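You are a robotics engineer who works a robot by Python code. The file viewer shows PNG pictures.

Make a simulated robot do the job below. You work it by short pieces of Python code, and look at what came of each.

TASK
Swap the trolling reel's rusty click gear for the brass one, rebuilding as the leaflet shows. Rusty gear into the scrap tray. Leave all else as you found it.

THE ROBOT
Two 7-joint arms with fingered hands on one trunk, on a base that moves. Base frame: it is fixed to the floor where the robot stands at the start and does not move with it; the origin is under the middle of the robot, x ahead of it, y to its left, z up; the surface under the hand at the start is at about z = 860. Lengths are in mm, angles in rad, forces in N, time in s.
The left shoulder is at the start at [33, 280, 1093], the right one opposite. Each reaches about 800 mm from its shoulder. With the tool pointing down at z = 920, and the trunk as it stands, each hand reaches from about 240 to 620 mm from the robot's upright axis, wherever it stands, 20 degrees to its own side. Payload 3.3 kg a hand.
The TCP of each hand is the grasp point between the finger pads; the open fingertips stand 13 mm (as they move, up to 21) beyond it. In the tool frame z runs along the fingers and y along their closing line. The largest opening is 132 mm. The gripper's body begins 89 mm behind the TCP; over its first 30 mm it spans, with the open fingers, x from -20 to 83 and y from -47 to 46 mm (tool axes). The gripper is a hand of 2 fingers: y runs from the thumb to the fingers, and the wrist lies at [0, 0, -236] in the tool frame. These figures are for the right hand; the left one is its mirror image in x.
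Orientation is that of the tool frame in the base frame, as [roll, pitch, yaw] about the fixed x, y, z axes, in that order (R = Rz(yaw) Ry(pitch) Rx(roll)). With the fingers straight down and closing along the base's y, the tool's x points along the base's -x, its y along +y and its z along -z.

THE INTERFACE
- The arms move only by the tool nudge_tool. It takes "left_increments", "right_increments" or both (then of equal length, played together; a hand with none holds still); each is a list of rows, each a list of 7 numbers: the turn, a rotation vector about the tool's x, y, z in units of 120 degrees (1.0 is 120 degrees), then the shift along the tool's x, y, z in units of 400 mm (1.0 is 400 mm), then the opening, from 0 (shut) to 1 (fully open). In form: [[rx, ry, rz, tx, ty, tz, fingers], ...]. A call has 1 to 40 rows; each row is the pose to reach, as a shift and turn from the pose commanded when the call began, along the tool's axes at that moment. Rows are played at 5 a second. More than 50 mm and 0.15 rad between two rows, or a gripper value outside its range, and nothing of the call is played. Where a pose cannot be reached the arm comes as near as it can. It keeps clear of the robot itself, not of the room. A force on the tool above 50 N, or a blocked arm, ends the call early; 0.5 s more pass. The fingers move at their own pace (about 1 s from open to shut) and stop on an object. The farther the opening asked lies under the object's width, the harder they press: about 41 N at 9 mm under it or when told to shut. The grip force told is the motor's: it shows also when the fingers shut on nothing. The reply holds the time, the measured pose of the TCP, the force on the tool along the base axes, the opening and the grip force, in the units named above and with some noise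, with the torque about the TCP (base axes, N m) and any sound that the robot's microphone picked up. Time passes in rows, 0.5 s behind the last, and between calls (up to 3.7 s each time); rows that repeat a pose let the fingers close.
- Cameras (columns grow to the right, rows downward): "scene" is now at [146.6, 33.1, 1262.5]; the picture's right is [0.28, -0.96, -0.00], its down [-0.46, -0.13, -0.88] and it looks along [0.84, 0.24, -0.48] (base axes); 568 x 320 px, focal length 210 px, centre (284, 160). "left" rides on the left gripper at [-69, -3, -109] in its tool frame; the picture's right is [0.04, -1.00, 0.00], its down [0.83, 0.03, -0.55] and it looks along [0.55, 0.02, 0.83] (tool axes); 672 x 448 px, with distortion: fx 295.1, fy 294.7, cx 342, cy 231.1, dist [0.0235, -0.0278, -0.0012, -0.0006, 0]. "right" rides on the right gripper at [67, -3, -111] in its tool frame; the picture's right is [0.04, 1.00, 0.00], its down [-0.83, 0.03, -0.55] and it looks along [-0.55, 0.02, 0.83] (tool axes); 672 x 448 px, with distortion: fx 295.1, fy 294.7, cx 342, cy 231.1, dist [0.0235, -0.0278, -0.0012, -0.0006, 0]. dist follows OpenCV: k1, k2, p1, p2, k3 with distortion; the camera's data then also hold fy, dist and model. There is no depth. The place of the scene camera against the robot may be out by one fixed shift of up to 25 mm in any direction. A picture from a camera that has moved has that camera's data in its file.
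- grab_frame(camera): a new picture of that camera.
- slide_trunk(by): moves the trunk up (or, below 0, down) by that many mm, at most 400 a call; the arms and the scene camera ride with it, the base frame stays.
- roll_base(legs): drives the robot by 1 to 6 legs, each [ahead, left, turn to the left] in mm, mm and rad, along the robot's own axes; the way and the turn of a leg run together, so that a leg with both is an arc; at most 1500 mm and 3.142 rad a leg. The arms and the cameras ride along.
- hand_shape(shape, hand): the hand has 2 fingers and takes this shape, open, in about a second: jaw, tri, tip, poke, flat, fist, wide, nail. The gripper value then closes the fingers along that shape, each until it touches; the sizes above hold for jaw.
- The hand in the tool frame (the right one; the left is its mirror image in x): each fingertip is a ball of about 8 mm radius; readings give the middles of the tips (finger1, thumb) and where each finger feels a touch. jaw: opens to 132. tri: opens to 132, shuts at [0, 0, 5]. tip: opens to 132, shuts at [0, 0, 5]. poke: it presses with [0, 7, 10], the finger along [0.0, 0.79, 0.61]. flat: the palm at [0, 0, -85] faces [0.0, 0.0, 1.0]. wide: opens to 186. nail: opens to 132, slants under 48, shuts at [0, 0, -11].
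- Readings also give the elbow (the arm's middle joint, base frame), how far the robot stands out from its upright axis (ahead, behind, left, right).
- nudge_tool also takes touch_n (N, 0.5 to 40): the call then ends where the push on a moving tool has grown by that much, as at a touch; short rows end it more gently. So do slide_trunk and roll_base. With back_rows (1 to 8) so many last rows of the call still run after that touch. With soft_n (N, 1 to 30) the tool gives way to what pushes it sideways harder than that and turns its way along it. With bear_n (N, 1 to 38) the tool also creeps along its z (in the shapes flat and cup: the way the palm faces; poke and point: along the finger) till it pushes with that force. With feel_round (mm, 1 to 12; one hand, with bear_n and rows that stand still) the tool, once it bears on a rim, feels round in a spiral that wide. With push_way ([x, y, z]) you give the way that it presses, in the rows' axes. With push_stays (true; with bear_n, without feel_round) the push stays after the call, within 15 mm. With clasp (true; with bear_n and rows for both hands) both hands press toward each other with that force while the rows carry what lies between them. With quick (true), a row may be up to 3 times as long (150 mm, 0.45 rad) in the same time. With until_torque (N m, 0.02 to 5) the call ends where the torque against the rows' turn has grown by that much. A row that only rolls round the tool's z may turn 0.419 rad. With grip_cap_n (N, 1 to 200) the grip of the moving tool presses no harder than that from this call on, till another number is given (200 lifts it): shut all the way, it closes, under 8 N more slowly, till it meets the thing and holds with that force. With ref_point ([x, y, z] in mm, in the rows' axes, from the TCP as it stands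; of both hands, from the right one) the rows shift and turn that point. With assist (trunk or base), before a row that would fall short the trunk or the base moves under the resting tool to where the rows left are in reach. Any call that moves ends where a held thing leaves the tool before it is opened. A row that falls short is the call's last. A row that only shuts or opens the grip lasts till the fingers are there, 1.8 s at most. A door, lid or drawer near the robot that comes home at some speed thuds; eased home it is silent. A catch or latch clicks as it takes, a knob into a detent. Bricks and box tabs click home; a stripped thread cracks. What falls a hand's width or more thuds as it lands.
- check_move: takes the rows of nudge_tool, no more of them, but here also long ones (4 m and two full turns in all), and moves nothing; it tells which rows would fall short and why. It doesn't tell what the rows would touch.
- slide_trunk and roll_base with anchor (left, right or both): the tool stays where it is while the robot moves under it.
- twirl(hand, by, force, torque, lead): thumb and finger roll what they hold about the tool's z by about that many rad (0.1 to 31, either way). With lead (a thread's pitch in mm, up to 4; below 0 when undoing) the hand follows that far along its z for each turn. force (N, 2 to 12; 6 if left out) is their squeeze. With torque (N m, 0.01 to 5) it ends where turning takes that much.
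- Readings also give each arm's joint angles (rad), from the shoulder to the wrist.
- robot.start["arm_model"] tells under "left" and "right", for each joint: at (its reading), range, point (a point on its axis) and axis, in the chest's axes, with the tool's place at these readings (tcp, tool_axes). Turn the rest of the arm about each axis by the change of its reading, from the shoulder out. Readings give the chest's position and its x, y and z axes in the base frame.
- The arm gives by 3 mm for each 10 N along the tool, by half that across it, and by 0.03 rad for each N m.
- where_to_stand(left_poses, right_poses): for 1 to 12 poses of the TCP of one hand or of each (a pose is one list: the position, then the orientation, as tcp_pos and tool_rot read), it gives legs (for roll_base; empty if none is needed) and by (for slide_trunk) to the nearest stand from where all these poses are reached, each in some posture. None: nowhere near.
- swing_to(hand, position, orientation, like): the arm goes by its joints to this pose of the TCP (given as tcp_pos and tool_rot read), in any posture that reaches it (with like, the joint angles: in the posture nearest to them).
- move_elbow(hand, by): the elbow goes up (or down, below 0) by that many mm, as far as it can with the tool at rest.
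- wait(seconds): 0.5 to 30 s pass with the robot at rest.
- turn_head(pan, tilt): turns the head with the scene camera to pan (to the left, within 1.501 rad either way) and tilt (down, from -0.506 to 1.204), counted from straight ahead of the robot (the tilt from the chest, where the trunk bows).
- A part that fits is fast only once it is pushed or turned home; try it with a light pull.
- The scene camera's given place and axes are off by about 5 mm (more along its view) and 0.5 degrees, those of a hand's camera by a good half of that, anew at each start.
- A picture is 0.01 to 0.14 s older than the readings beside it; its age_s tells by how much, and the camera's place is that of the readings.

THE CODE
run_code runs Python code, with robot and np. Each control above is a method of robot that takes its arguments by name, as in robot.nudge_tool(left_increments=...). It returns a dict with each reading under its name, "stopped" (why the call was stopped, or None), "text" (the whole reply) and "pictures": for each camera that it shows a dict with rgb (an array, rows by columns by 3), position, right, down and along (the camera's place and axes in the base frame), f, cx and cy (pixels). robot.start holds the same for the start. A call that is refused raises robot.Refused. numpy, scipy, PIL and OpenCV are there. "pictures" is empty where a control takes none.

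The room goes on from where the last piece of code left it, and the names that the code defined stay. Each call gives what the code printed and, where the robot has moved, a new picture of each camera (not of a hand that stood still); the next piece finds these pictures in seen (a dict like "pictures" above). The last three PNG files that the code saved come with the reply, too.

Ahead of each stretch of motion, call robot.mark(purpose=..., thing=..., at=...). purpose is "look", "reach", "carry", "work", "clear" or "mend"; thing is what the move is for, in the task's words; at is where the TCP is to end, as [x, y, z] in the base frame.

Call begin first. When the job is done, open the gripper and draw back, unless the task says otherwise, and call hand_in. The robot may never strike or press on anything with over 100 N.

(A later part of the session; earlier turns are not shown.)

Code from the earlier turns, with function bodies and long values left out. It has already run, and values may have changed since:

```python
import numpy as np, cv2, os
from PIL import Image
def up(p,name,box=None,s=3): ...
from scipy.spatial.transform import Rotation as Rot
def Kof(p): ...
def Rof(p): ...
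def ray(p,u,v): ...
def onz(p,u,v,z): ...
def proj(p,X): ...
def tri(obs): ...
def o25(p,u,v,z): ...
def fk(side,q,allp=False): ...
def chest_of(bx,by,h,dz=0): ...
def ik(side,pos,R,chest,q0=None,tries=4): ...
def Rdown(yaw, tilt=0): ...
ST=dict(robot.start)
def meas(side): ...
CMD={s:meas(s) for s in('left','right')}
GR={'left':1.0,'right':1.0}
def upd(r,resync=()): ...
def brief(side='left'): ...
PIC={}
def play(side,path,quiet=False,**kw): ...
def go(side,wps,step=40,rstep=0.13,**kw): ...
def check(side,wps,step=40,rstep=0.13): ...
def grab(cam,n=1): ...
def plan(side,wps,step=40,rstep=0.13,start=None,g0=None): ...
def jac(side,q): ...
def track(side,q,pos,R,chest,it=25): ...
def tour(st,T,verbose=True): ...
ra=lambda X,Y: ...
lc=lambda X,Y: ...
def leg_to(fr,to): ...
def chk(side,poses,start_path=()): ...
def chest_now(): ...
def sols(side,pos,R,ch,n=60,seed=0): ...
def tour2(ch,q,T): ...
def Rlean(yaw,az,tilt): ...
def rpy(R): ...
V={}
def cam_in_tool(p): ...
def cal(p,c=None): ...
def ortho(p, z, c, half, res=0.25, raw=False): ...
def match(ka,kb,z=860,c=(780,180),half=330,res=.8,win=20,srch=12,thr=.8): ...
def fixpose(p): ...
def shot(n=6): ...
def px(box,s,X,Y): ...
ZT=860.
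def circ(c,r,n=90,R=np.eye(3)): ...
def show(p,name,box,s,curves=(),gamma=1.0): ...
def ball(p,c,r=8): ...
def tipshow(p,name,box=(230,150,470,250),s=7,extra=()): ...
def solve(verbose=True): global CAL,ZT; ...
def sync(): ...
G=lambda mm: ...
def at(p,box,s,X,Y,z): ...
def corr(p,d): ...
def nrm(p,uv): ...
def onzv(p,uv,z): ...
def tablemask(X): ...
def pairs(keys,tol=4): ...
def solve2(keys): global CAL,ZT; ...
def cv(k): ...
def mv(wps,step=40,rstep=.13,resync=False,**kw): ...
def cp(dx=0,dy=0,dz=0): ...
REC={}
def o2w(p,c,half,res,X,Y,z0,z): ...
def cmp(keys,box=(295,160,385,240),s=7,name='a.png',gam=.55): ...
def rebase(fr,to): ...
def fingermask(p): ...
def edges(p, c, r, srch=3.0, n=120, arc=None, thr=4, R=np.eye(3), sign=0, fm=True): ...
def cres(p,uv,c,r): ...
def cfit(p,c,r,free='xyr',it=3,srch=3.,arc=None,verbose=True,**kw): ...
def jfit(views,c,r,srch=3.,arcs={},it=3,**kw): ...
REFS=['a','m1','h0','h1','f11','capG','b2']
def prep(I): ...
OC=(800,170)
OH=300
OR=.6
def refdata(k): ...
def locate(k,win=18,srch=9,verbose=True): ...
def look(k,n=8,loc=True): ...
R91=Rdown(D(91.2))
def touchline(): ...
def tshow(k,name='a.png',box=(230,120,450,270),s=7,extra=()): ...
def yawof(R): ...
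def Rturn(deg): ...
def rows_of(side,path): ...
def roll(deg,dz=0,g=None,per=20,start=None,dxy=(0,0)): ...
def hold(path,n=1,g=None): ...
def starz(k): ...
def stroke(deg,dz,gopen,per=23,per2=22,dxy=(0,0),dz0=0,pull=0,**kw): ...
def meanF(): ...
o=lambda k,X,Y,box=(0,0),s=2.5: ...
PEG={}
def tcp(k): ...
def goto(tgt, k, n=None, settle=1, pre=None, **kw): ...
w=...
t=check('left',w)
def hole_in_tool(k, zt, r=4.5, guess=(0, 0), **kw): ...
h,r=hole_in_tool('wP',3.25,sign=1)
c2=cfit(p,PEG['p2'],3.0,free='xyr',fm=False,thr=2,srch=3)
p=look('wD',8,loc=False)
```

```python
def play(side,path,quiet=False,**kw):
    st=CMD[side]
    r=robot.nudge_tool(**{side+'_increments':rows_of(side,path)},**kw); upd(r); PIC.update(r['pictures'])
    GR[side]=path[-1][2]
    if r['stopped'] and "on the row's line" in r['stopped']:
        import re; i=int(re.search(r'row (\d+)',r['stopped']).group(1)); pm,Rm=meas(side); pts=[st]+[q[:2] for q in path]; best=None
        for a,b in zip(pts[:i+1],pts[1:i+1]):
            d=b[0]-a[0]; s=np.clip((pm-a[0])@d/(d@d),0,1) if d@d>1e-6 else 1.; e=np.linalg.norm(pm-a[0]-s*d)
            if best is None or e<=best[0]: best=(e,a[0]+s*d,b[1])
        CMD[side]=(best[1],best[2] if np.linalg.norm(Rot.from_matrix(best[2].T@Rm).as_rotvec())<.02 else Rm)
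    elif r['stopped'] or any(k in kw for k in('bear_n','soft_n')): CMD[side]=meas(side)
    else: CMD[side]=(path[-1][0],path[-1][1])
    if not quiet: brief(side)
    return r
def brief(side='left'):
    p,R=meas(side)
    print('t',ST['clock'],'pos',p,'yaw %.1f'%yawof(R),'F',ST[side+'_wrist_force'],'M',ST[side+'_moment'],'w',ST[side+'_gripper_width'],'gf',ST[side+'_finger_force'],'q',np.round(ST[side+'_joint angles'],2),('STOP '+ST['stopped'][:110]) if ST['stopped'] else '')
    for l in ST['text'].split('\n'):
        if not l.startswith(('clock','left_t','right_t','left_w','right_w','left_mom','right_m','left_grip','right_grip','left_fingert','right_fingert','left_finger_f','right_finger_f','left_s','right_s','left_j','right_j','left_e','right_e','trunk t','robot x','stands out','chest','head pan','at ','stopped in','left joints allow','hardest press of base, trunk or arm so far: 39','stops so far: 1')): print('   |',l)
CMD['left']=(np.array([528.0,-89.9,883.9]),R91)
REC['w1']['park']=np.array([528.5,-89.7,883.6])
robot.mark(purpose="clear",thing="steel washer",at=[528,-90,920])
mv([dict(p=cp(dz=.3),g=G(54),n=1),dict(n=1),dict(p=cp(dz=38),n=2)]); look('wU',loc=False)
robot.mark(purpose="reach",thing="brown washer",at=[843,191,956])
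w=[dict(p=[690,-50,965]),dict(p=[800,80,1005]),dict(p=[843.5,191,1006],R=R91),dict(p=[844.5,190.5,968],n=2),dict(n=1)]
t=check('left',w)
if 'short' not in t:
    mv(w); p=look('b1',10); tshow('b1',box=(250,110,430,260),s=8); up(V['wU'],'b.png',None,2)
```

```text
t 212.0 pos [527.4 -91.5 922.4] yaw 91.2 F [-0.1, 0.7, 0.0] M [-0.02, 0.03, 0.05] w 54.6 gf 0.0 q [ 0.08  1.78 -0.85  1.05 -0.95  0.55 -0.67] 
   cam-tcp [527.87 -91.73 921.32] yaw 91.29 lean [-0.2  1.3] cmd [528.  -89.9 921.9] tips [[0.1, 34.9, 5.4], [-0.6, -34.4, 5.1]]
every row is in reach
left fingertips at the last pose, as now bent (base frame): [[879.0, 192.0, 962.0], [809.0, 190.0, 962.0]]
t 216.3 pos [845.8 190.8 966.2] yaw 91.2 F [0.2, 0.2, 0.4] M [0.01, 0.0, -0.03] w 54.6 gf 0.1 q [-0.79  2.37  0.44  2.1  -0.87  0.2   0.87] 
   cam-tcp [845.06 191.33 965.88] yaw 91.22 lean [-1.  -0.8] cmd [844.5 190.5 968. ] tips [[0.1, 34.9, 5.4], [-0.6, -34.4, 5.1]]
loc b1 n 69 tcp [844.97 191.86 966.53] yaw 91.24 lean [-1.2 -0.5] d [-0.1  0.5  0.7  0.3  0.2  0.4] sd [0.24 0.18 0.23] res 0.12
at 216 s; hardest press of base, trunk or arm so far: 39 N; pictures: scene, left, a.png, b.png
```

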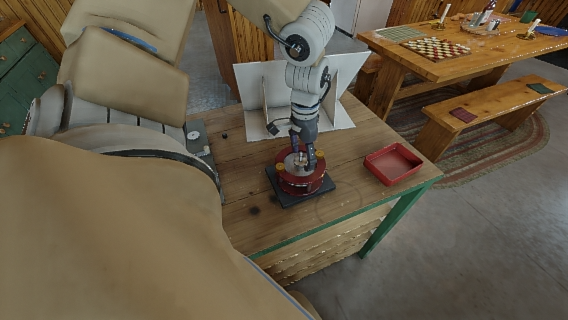

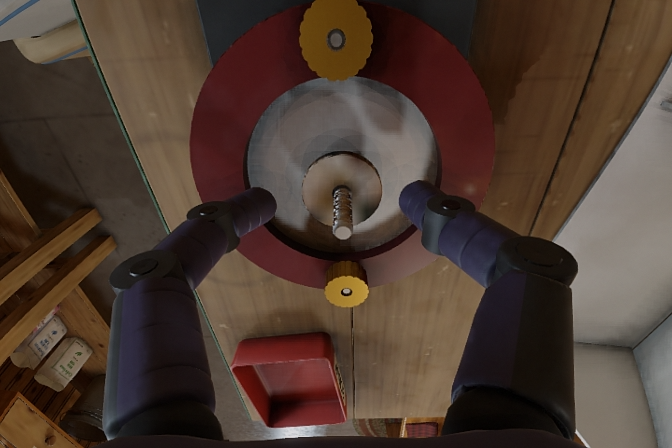

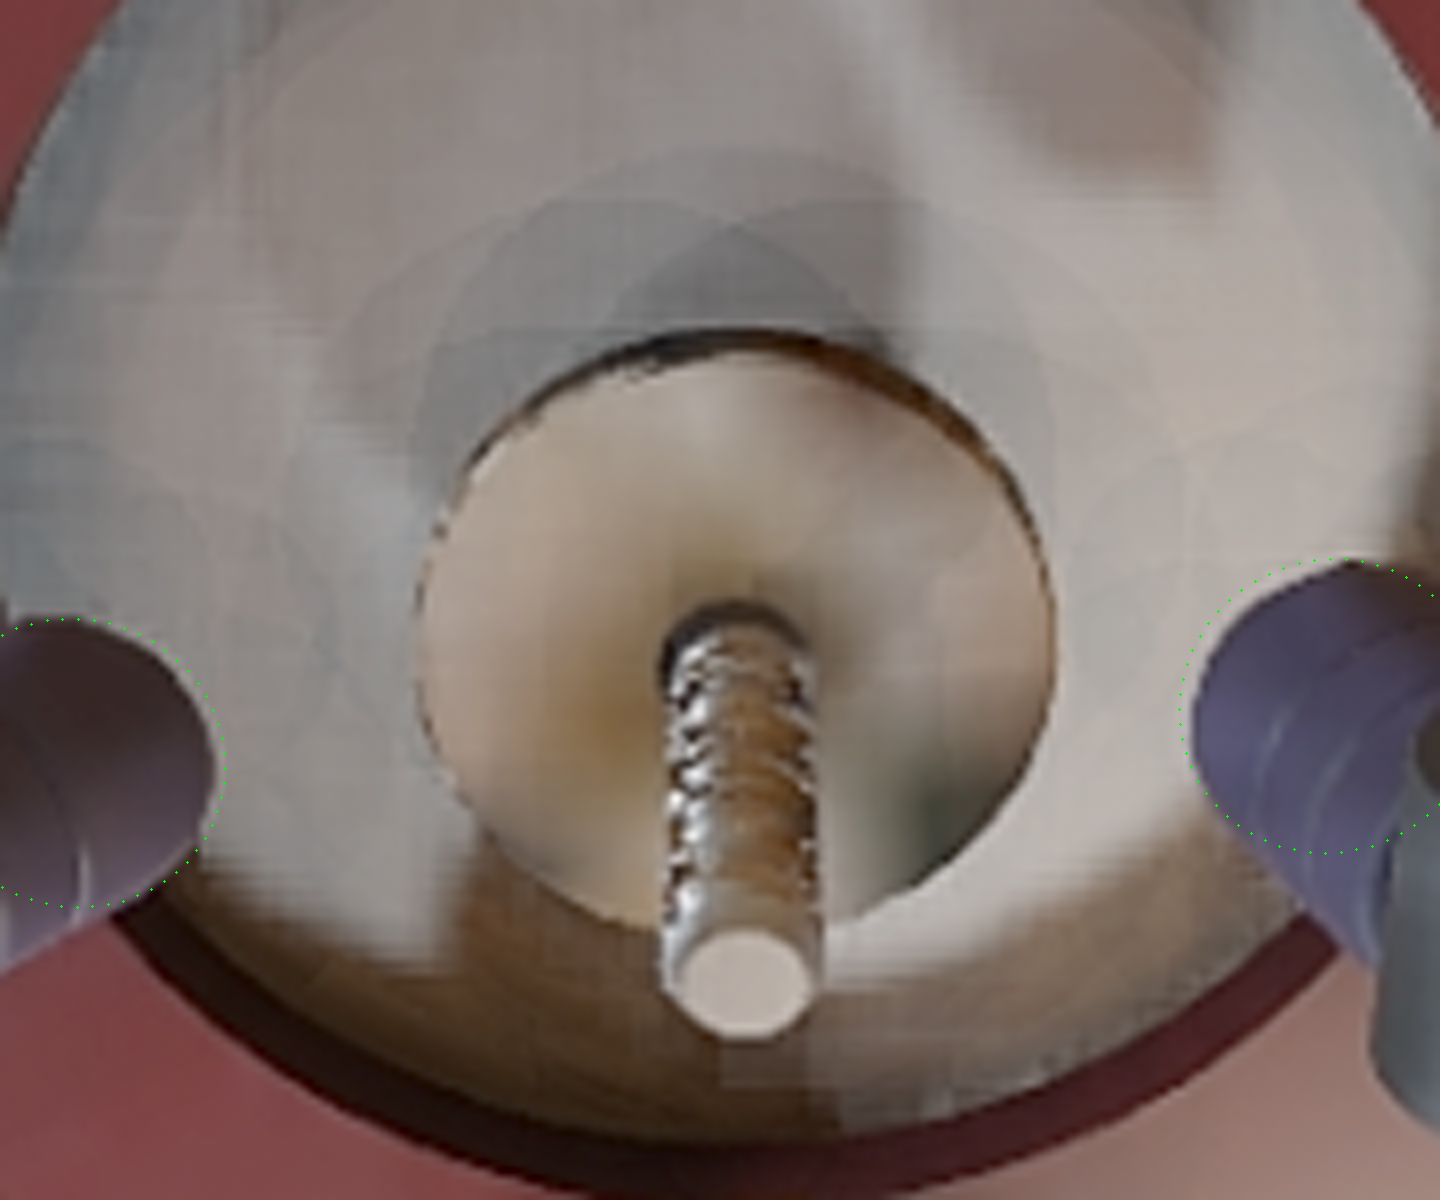

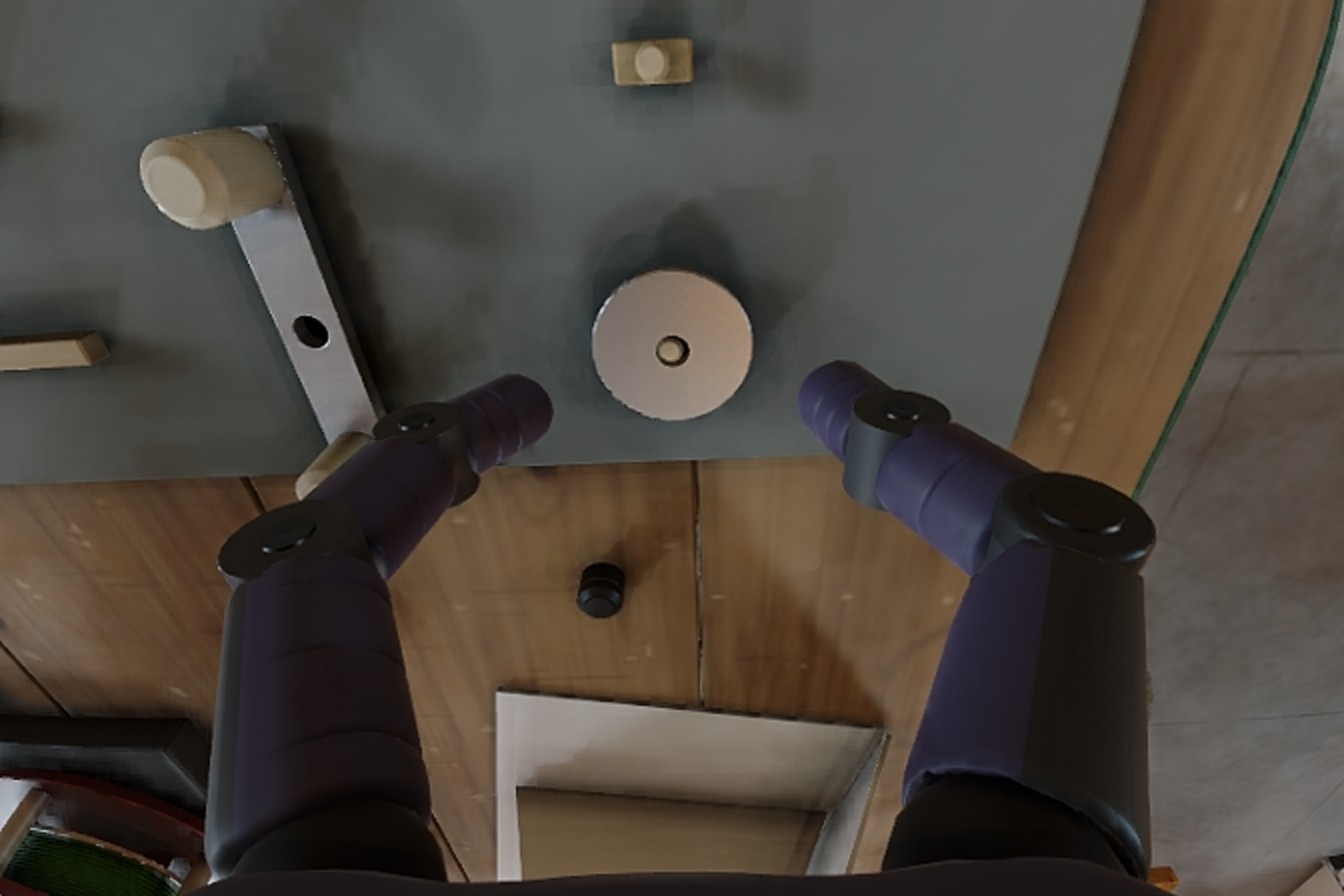

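```python
p=cv('b1')
for z in(952,953,954): cfit(p,(843,191.3,z),18,free='xyr',arc=[(-10,70),(110,190)],fm=False,thr=3)
hb=cfit(p,(843,191,953),4.5,free='xy',arc=[(200,340)],fm=False,thr=3,sign=1,srch=2)
c=cfit(p,(843.1,191,953),18,free='xy',arc=[(-10,70),(110,190)],fm=False,thr=3)
cfit(p,(c[0][0],c[0][1],949),18,free='z',arc=[(240,300)],fm=False,thr=3,sign=1,srch=2); cfit(p,(c[0][0],c[0][1],953),18,free='z',arc=[(240,300)],fm=False,thr=3,sign=-1,srch=2)
goto((843.2,191.0,956.3),'b1',g=G(46)); p=look('b2_'); tshow('b2_',box=(230,130,450,270),s=7,extra=[(circ((c[0][0],c[0][1],953),18),(255,0,0))]);
```

```text
fit {'x': 843.18, 'y': 192.28, 'z': 952.0, 'r': 18.87} n 51 mad 0.10
fit {'x': 843.16, 'y': 191.75, 'z': 953.0, 'r': 18.72} n 51 mad 0.10
fit {'x': 843.12, 'y': 191.35, 'z': 954.0, 'r': 18.5} n 53 mad 0.13
fit {'x': 843.13, 'y': 191.69, 'z': 953.0, 'r': 4.5} n 47 mad 0.04
fit {'x': 843.16, 'y': 192.7, 'z': 953.0, 'r': 18.0} n 47 mad 0.16
Traceback (most recent call last):
  File "code67", line 28, in f
    w=dict(v); w.update(zip(free,x)); return cres(p,uv,[w['x'],w['y'],w['z']],w['r'])
                                             ~~~~^^^^^^^^^^^^^^^^^^^^^^^^^^^^^^^^^^^^
  File "code67", line 22, in cres
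    X=onzv(p,uv,c[2]); return (np.linalg.norm(X[:,:2]-np.array(c[:2]),axis=1)-r)
  File "code33", line 6, in onzv
    n=nrm(p,uv); d=np.c_[n,np.ones(len(n))]@Rof(p).T; o=np.array(p['position']); return o+d*((z-o[2])/d[:,2])[:,None]
  File "code33", line 4, in nrm
    def nrm(p,uv): return cv2.undistortPoints(np.array(uv,float).reshape(-1,1,2),Kof(p),np.array(p['dist']))[:,0]
                          ~~~~~~~~~~~~~~~~~~~^^^^^^^^^^^^^^^^^^^^^^^^^^^^^^^^^^^^^^^^^^^^^^^^^^^^^^^^^^^^^^^
cv2.error: OpenCV(4.12.0) /io/opencv/modules/calib3d/src/undistort.dispatch.cpp:347: error: (-215:Assertion failed) CV_IS_MAT(_src) && CV_IS_MAT(_dst) && (_src->rows == 1 || _src->cols == 1) && (_dst->rows == 1 || _dst->cols == 1) && _src->cols + _src->rows - 1 == _dst->rows + _dst->cols - 1 && (CV_MAT_TYPE(_src->type) == CV_32FC2 || CV_MAT_TYPE(_src->type) == CV_64FC2) && (CV_MAT_TYPE(_dst->type) == CV_32FC2 || CV_MAT_TYPE(_dst->type) == CV_64FC2) in function 'cvUndistortPointsInternal'
at 216 s; hardest press of base, trunk or arm so far: 39 N; pictures: none, as the robot has not moved
```

```python
goto((843.2,191.2,956.8),'b1',g=G(46)); p=look('b2_'); tshow('b2_',box=(230,130,450,270),s=7,extra=[(circ((843.1,191.1,954.3),18.5),(255,0,0))]);
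```

```text
t 217.4 pos [842.2 191.2 956.5] yaw 91.2 F [-0.4, 0.1, 0.0] M [0.03, -0.01, -0.01] w 44.6 gf 0.2 q [-0.82  2.37  0.44  2.09 -0.85  0.18  0.85] 
   cam-tcp [841.89 190.7  956.68] yaw 91.28 lean [-1.   0.7] cmd [842.73 189.84 958.27] tips [[0.0, 30.2, 4.2], [0.2, -30.9, 4.6]]
loc b2_ n 67 tcp [842.07 191.16 956.57] yaw 91.26 lean [-1.   0.7] d [ 0.2  0.5 -0.1 -0.  -0.  -0.2] sd [0.24 0.17 0.21] res 0.09
at 217 s; hardest press of base, trunk or arm so far: 39 N; pictures: scene, left, a.png
```

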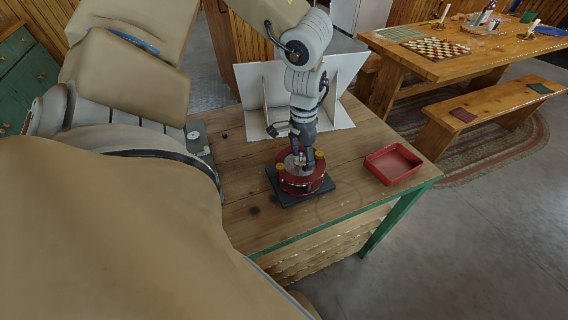

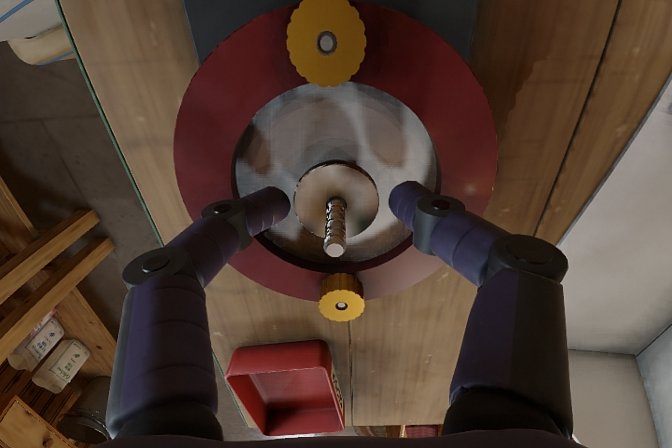

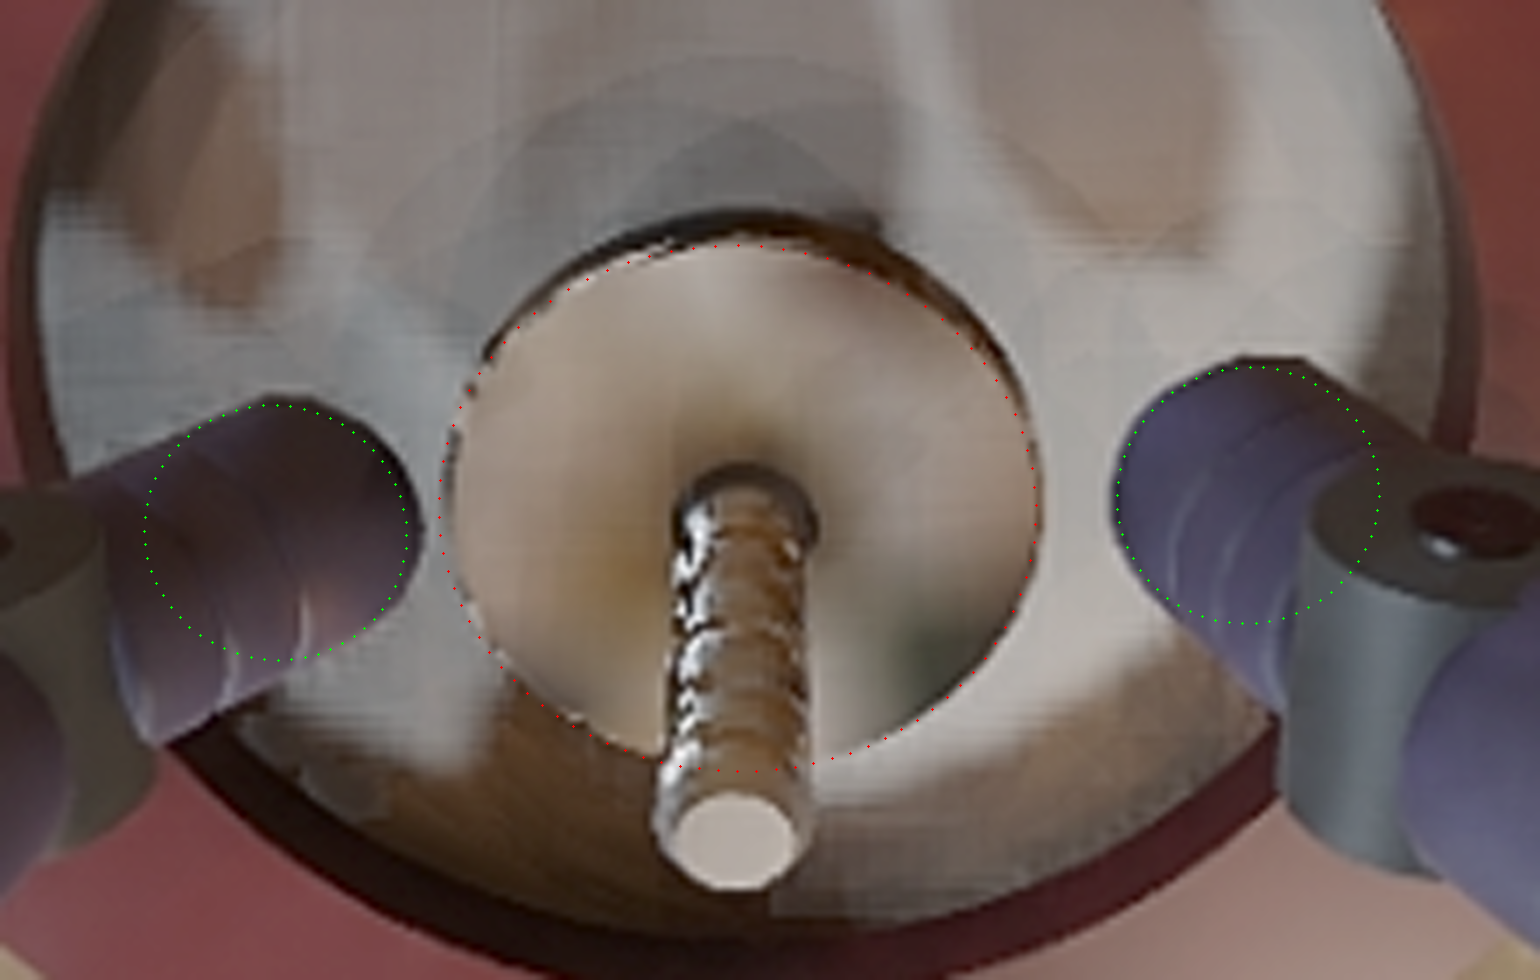

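```python
mv([dict(p=cp(.7,0,.2),n=1),dict(g=G(20),n=1),dict(n=1)],grip_cap_n=5); touchline(); look('bG')
if ST['left_gripper_width']>29:
    REC['w2']=dict(tcp=tcp('bG'),yaw=91.26)
    robot.mark(purpose="carry",thing="brown washer",at=[531,-154,884])
    mv([dict(p=cp(dz=6),n=3),dict(p=cp(dz=39),n=6),dict(p=cp(dz=48),n=1)],touch_n=4); touchline(); look('bL')
    cmp(['bG','bL'],box=(275,140,405,270),s=6,gam=.8,name='b.png')
    w=[dict(p=[800,80,1000]),dict(p=[690,-70,950]),dict(p=[560,-150,920]),dict(p=[530.5,-154.8,900],n=2),dict(p=[530,-154.8,891],n=2),dict(n=1)]
    t=check('left',w)
    if 'short' not in t and not ST['stopped'] and ST['left_gripper_width']>29:
        mv(w); p=look('bP',10,loc=False); show(p,'a.png',(290,150,390,260),10,[(circ(PEG['p2'],3),(255,0,0))],.6)
```

```text
t 218.3 pos [842.9 190.9 957.1] yaw 91.2 F [0.9, 0.5, 0.3] M [-0.02, 0.03, 0.01] w 30.8 gf 5.1 q [-0.82  2.36  0.44  2.09 -0.86  0.18  0.86] 
   | left_mean force: [-0.24, 0.14, 0.18]
   cam-tcp [842.89 190.73 955.97] yaw 91.34 lean [-0.3  1.9] cmd [843.43 189.84 958.47] tips [[-0.4, 22.9, 4.6], [0.5, -24.2, 5.9]]
['left_touch: [[1.0, 17.8, 5.1], [-0.2, -18.3, 5.5]]']
loc bG n 64 tcp [842.46 190.34 956.79] yaw 91.28 lean [-0.9  1.5] d [-0.4 -0.4  0.8 -0.4  0.6 -1.1] sd [0.26 0.18 0.23] res 0.12
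t 221.0 pos [ 841.6  190.2 1006.4] yaw 91.2 F [0.0, -0.1, -0.6] M [-0.04, 0.0, 0.0] w 30.2 gf 5.0 q [-0.65  2.37  0.44  2.12 -0.93  0.31  0.86] 
   cam-tcp [ 843.02  190.28 1006.74] yaw 91.34 lean [-0.   1.5] cmd [ 843.43  189.84 1006.47] tips [[-0.1, 23.9, 4.7], [0.5, -24.2, 5.9]]
['left_touch: [[1.4, 18.1, 5.0], [-1.5, -17.6, 5.3]]']
loc bL n 64 tcp [ 842.06  190.35 1007.02] yaw 91.25 lean [-1.   1.9] d [-1.   0.1  0.3  0.4  1.  -1.6] sd [0.36 0.27 0.3 ] res 0.11
every row is in reach
left fingertips at the last pose, as now bent (base frame): [[554.0, -155.0, 885.0], [506.0, -156.0, 885.0]]
t 224.5 pos [ 531.  -155.7  889.3] yaw 91.3 F [-0.1, -0.5, -0.4] M [0.0, 0.0, -0.03] w 30.1 gf 5.4 q [ 0.31  1.79 -1.37  1.06 -0.63  0.64 -0.59] 
   cam-tcp [ 529.99 -156.28  887.93] yaw 91.35 lean [ 0.8 -0. ] cmd [ 530.  -154.8  891. ] tips [[-0.3, 22.9, 4.6], [0.5, -24.2, 5.9]]
at 225 s; hardest press of base, trunk or arm so far: 39 N; pictures: scene, left, b.png, a.png
```

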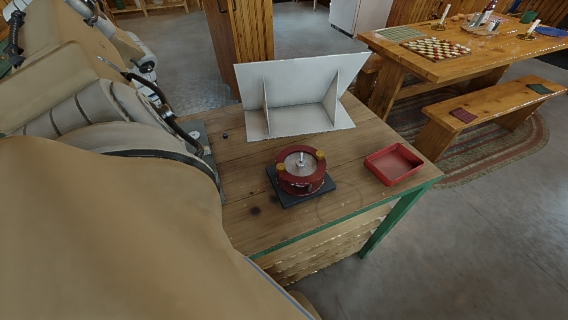

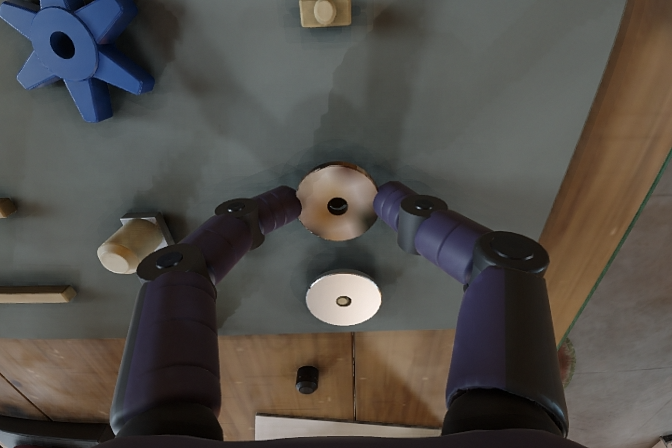

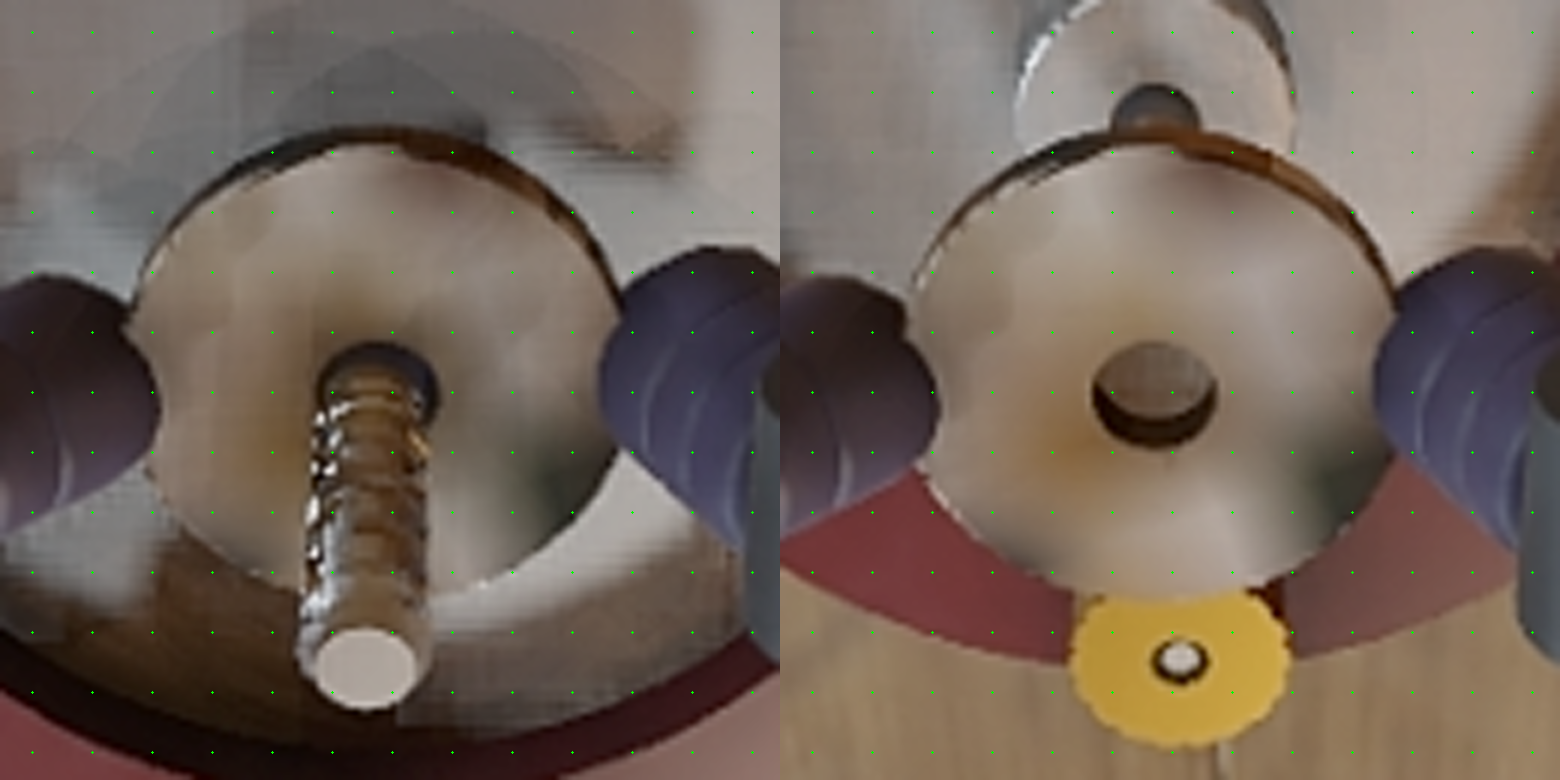

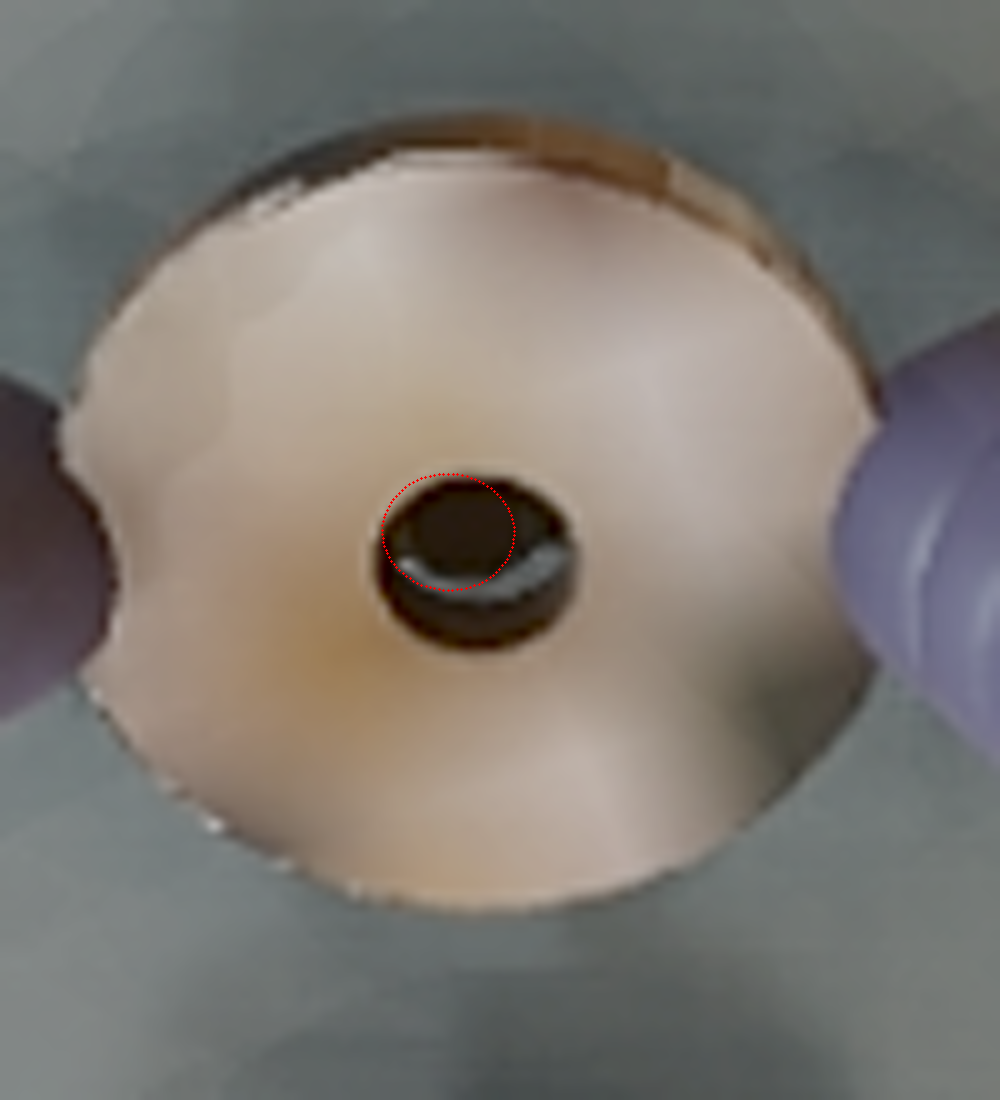

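```python
mv([dict(p=cp(.6,.4,-1),n=1),dict(p=cp(.6,.4,-9),n=7)],touch_n=2)
p=look('bD',8,loc=False); show(p,'a.png',(290,150,390,260),8,[],.6);
```

```text
t 226.4 pos [ 529.6 -154.2  884.5] yaw 91.2 F [-0.1, 0.0, 0.7] M [-0.01, -0.01, -0.01] w 30.2 gf 5.1 q [ 0.3   1.78 -1.37  1.06 -0.62  0.63 -0.59] STOP stopped in row 7 (left hand): the force on the tool changed by as much as was asked; the commanded pose now li
   cam-tcp [ 530.3  -154.03  884.26] yaw 91.27 lean [-1.   0.4] cmd [ 530.6 -154.4  884.5] tips [[-0.3, 22.9, 4.6], [-0.6, -23.3, 5.4]]
at 226 s; hardest press of base, trunk or arm so far: 39 N; pictures: scene, left, a.png
```

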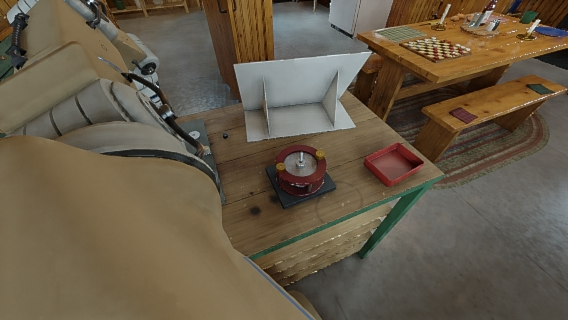

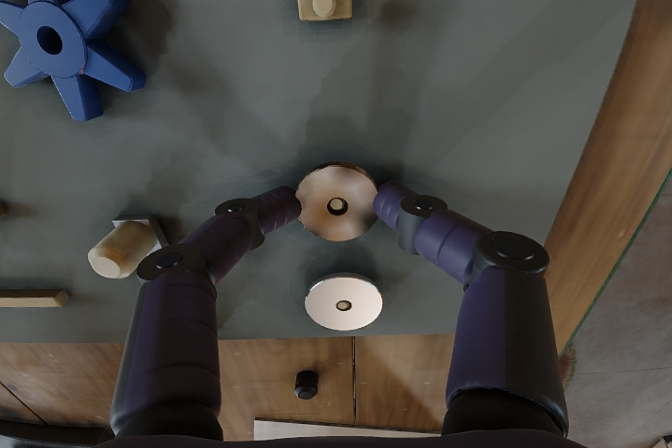

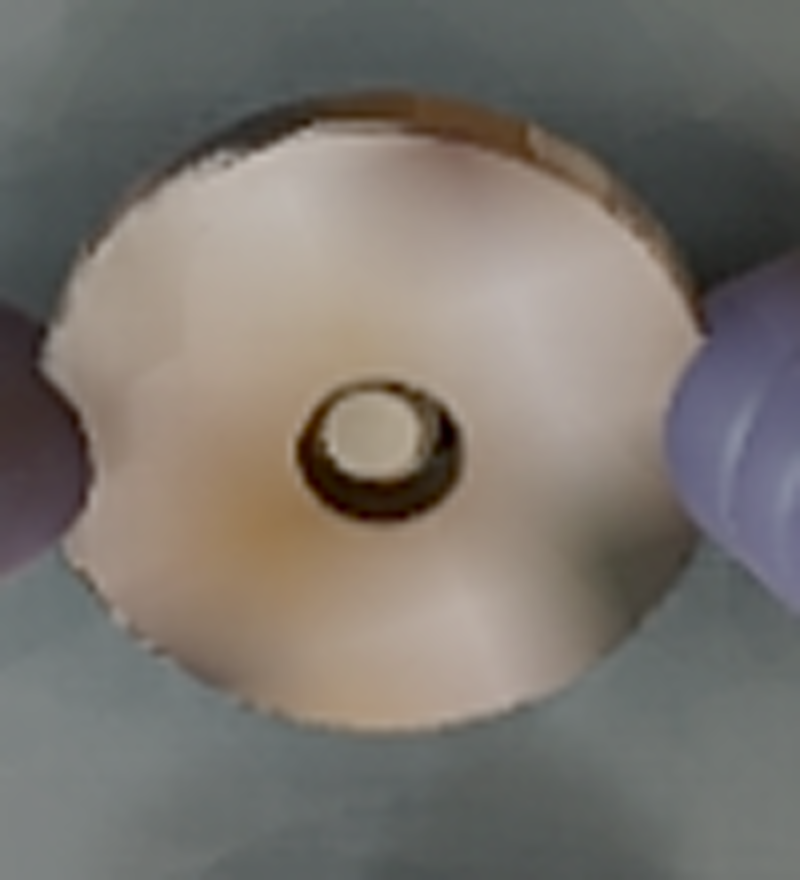

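```python
import inspect
print(REFS, ZT, OC, OH, OR)
p=shot(4); Image.fromarray(p['rgb']).resize((1344,896)).save('a.png')
s=grab('scene',4); Image.fromarray(s['rgb']).resize((1704,960),Image.BICUBIC).save('b.png')
brief()
```

```text
['a', 'm1', 'h0', 'h1', 'f11', 'capG', 'b2'] 860.1468813664259 (800, 170) 300 0.6
t 226.4 pos [ 529.6 -154.2  884.5] yaw 91.2 F [-0.1, 0.0, 0.7] M [-0.01, -0.01, -0.01] w 30.2 gf 5.1 q [ 0.3   1.78 -1.37  1.06 -0.62  0.63 -0.59] STOP stopped in row 7 (left hand): the force on the tool changed by as much as was asked; the commanded pose now li
at 226 s; hardest press of base, trunk or arm so far: 39 N; pictures: a.png, b.png
```

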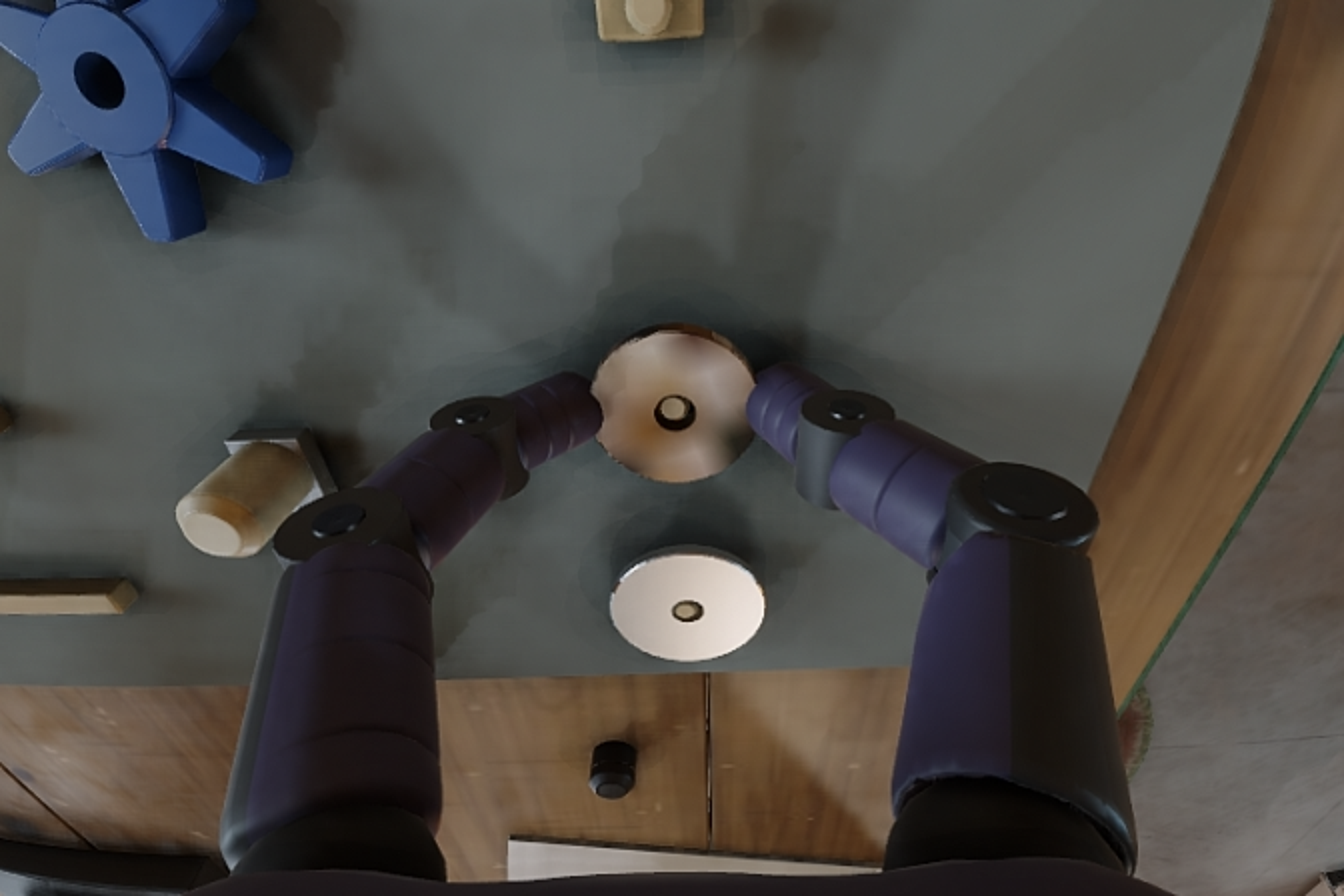

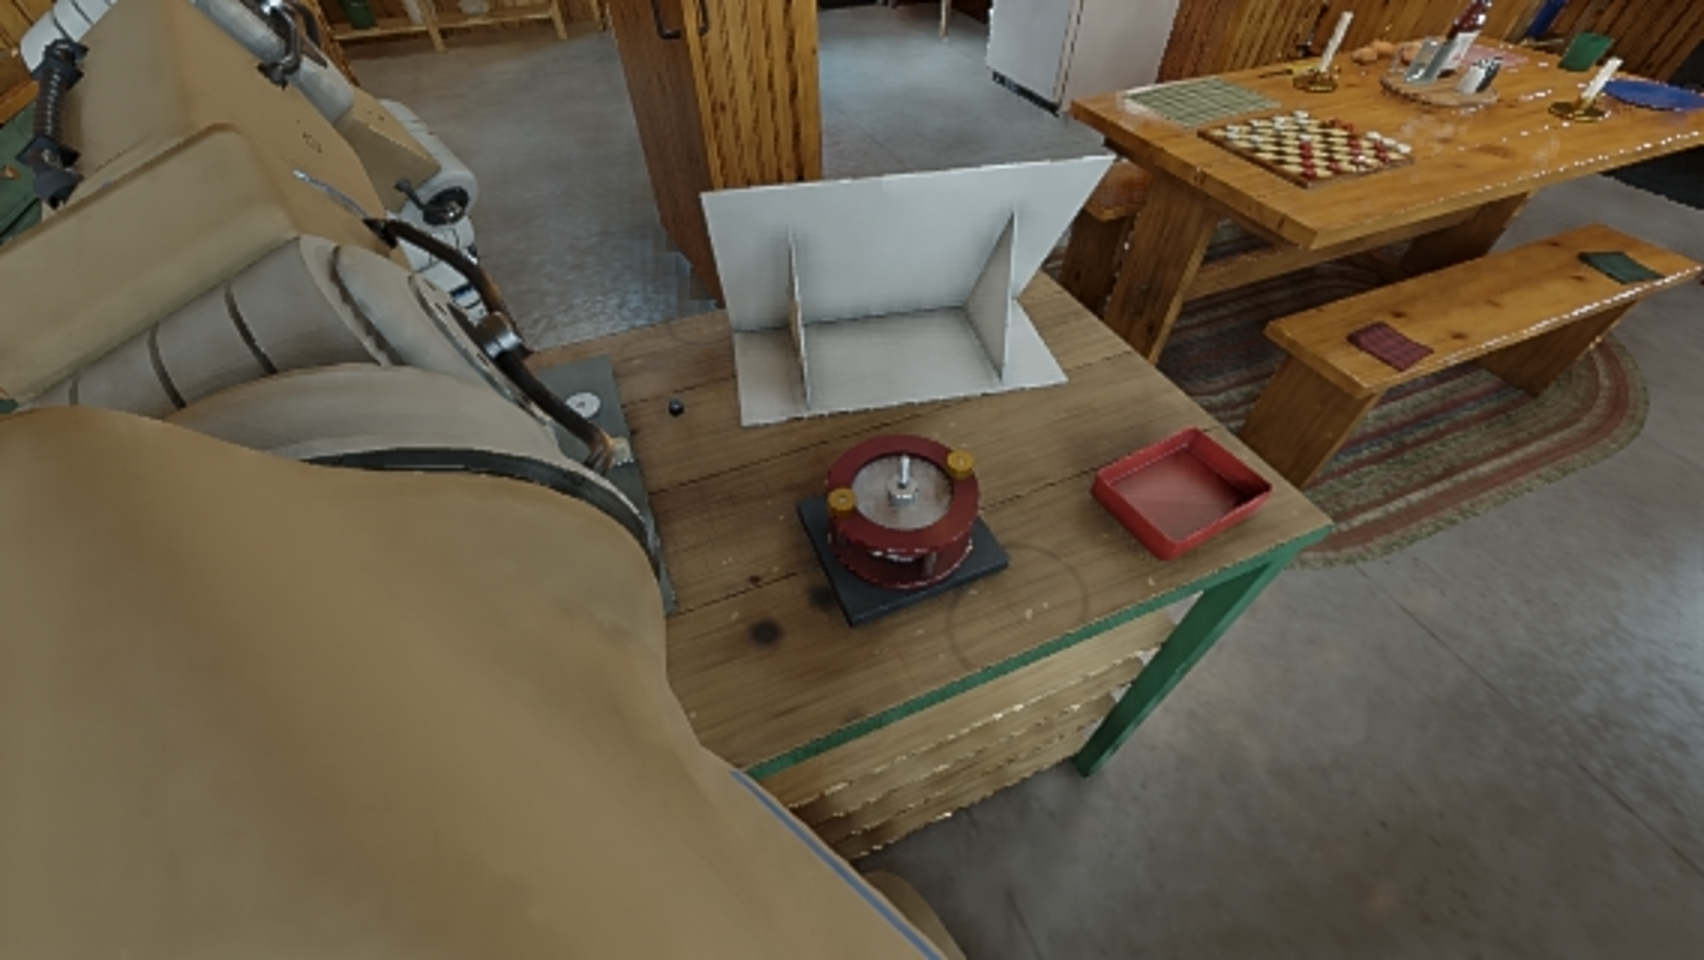

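```python
REC['w2']['park']=np.array([530.4,-154.3,884.4])
robot.mark(purpose='clear',thing='bronze washer',at=[530,-154,925])
mv([dict(g=G(47),n=1),dict(p=cp(0,0,12),n=1),dict(p=cp(8,6,42),n=1)])
look('bU',6,loc=False)
Image.fromarray(V['bU']['rgb']).resize((1344,896)).save('a.png')
N1=np.array([844.1,131.5]);N2=np.array([841.7,251.4])
check('left',[dict(p=[690,-50,960]),dict(p=[800,80,1000]),dict(p=[*N1,992])])
```

```text
t 228.3 pos [ 539.3 -149.6  925.1] yaw 91.2 F [-0.2, -0.9, 0.7] M [0.03, -0.02, 0.0] w 47.1 gf 0.1 q [ 0.32  1.91 -1.32  1.2  -0.68  0.62 -0.58] 
   cam-tcp [ 538.21 -149.58  925.26] yaw 91.26 lean [-1.   1.8] cmd [ 538.6 -148.4  926.5] tips [[0.5, 31.4, 5.2], [0.1, -31.9, 5.5]]
every row is in reach
left fingertips at the last pose, as now bent (base frame): [[875.0, 133.0, 987.0], [812.0, 131.0, 987.0]]
at 228 s; hardest press of base, trunk or arm so far: 39 N; pictures: scene, left, a.png
```

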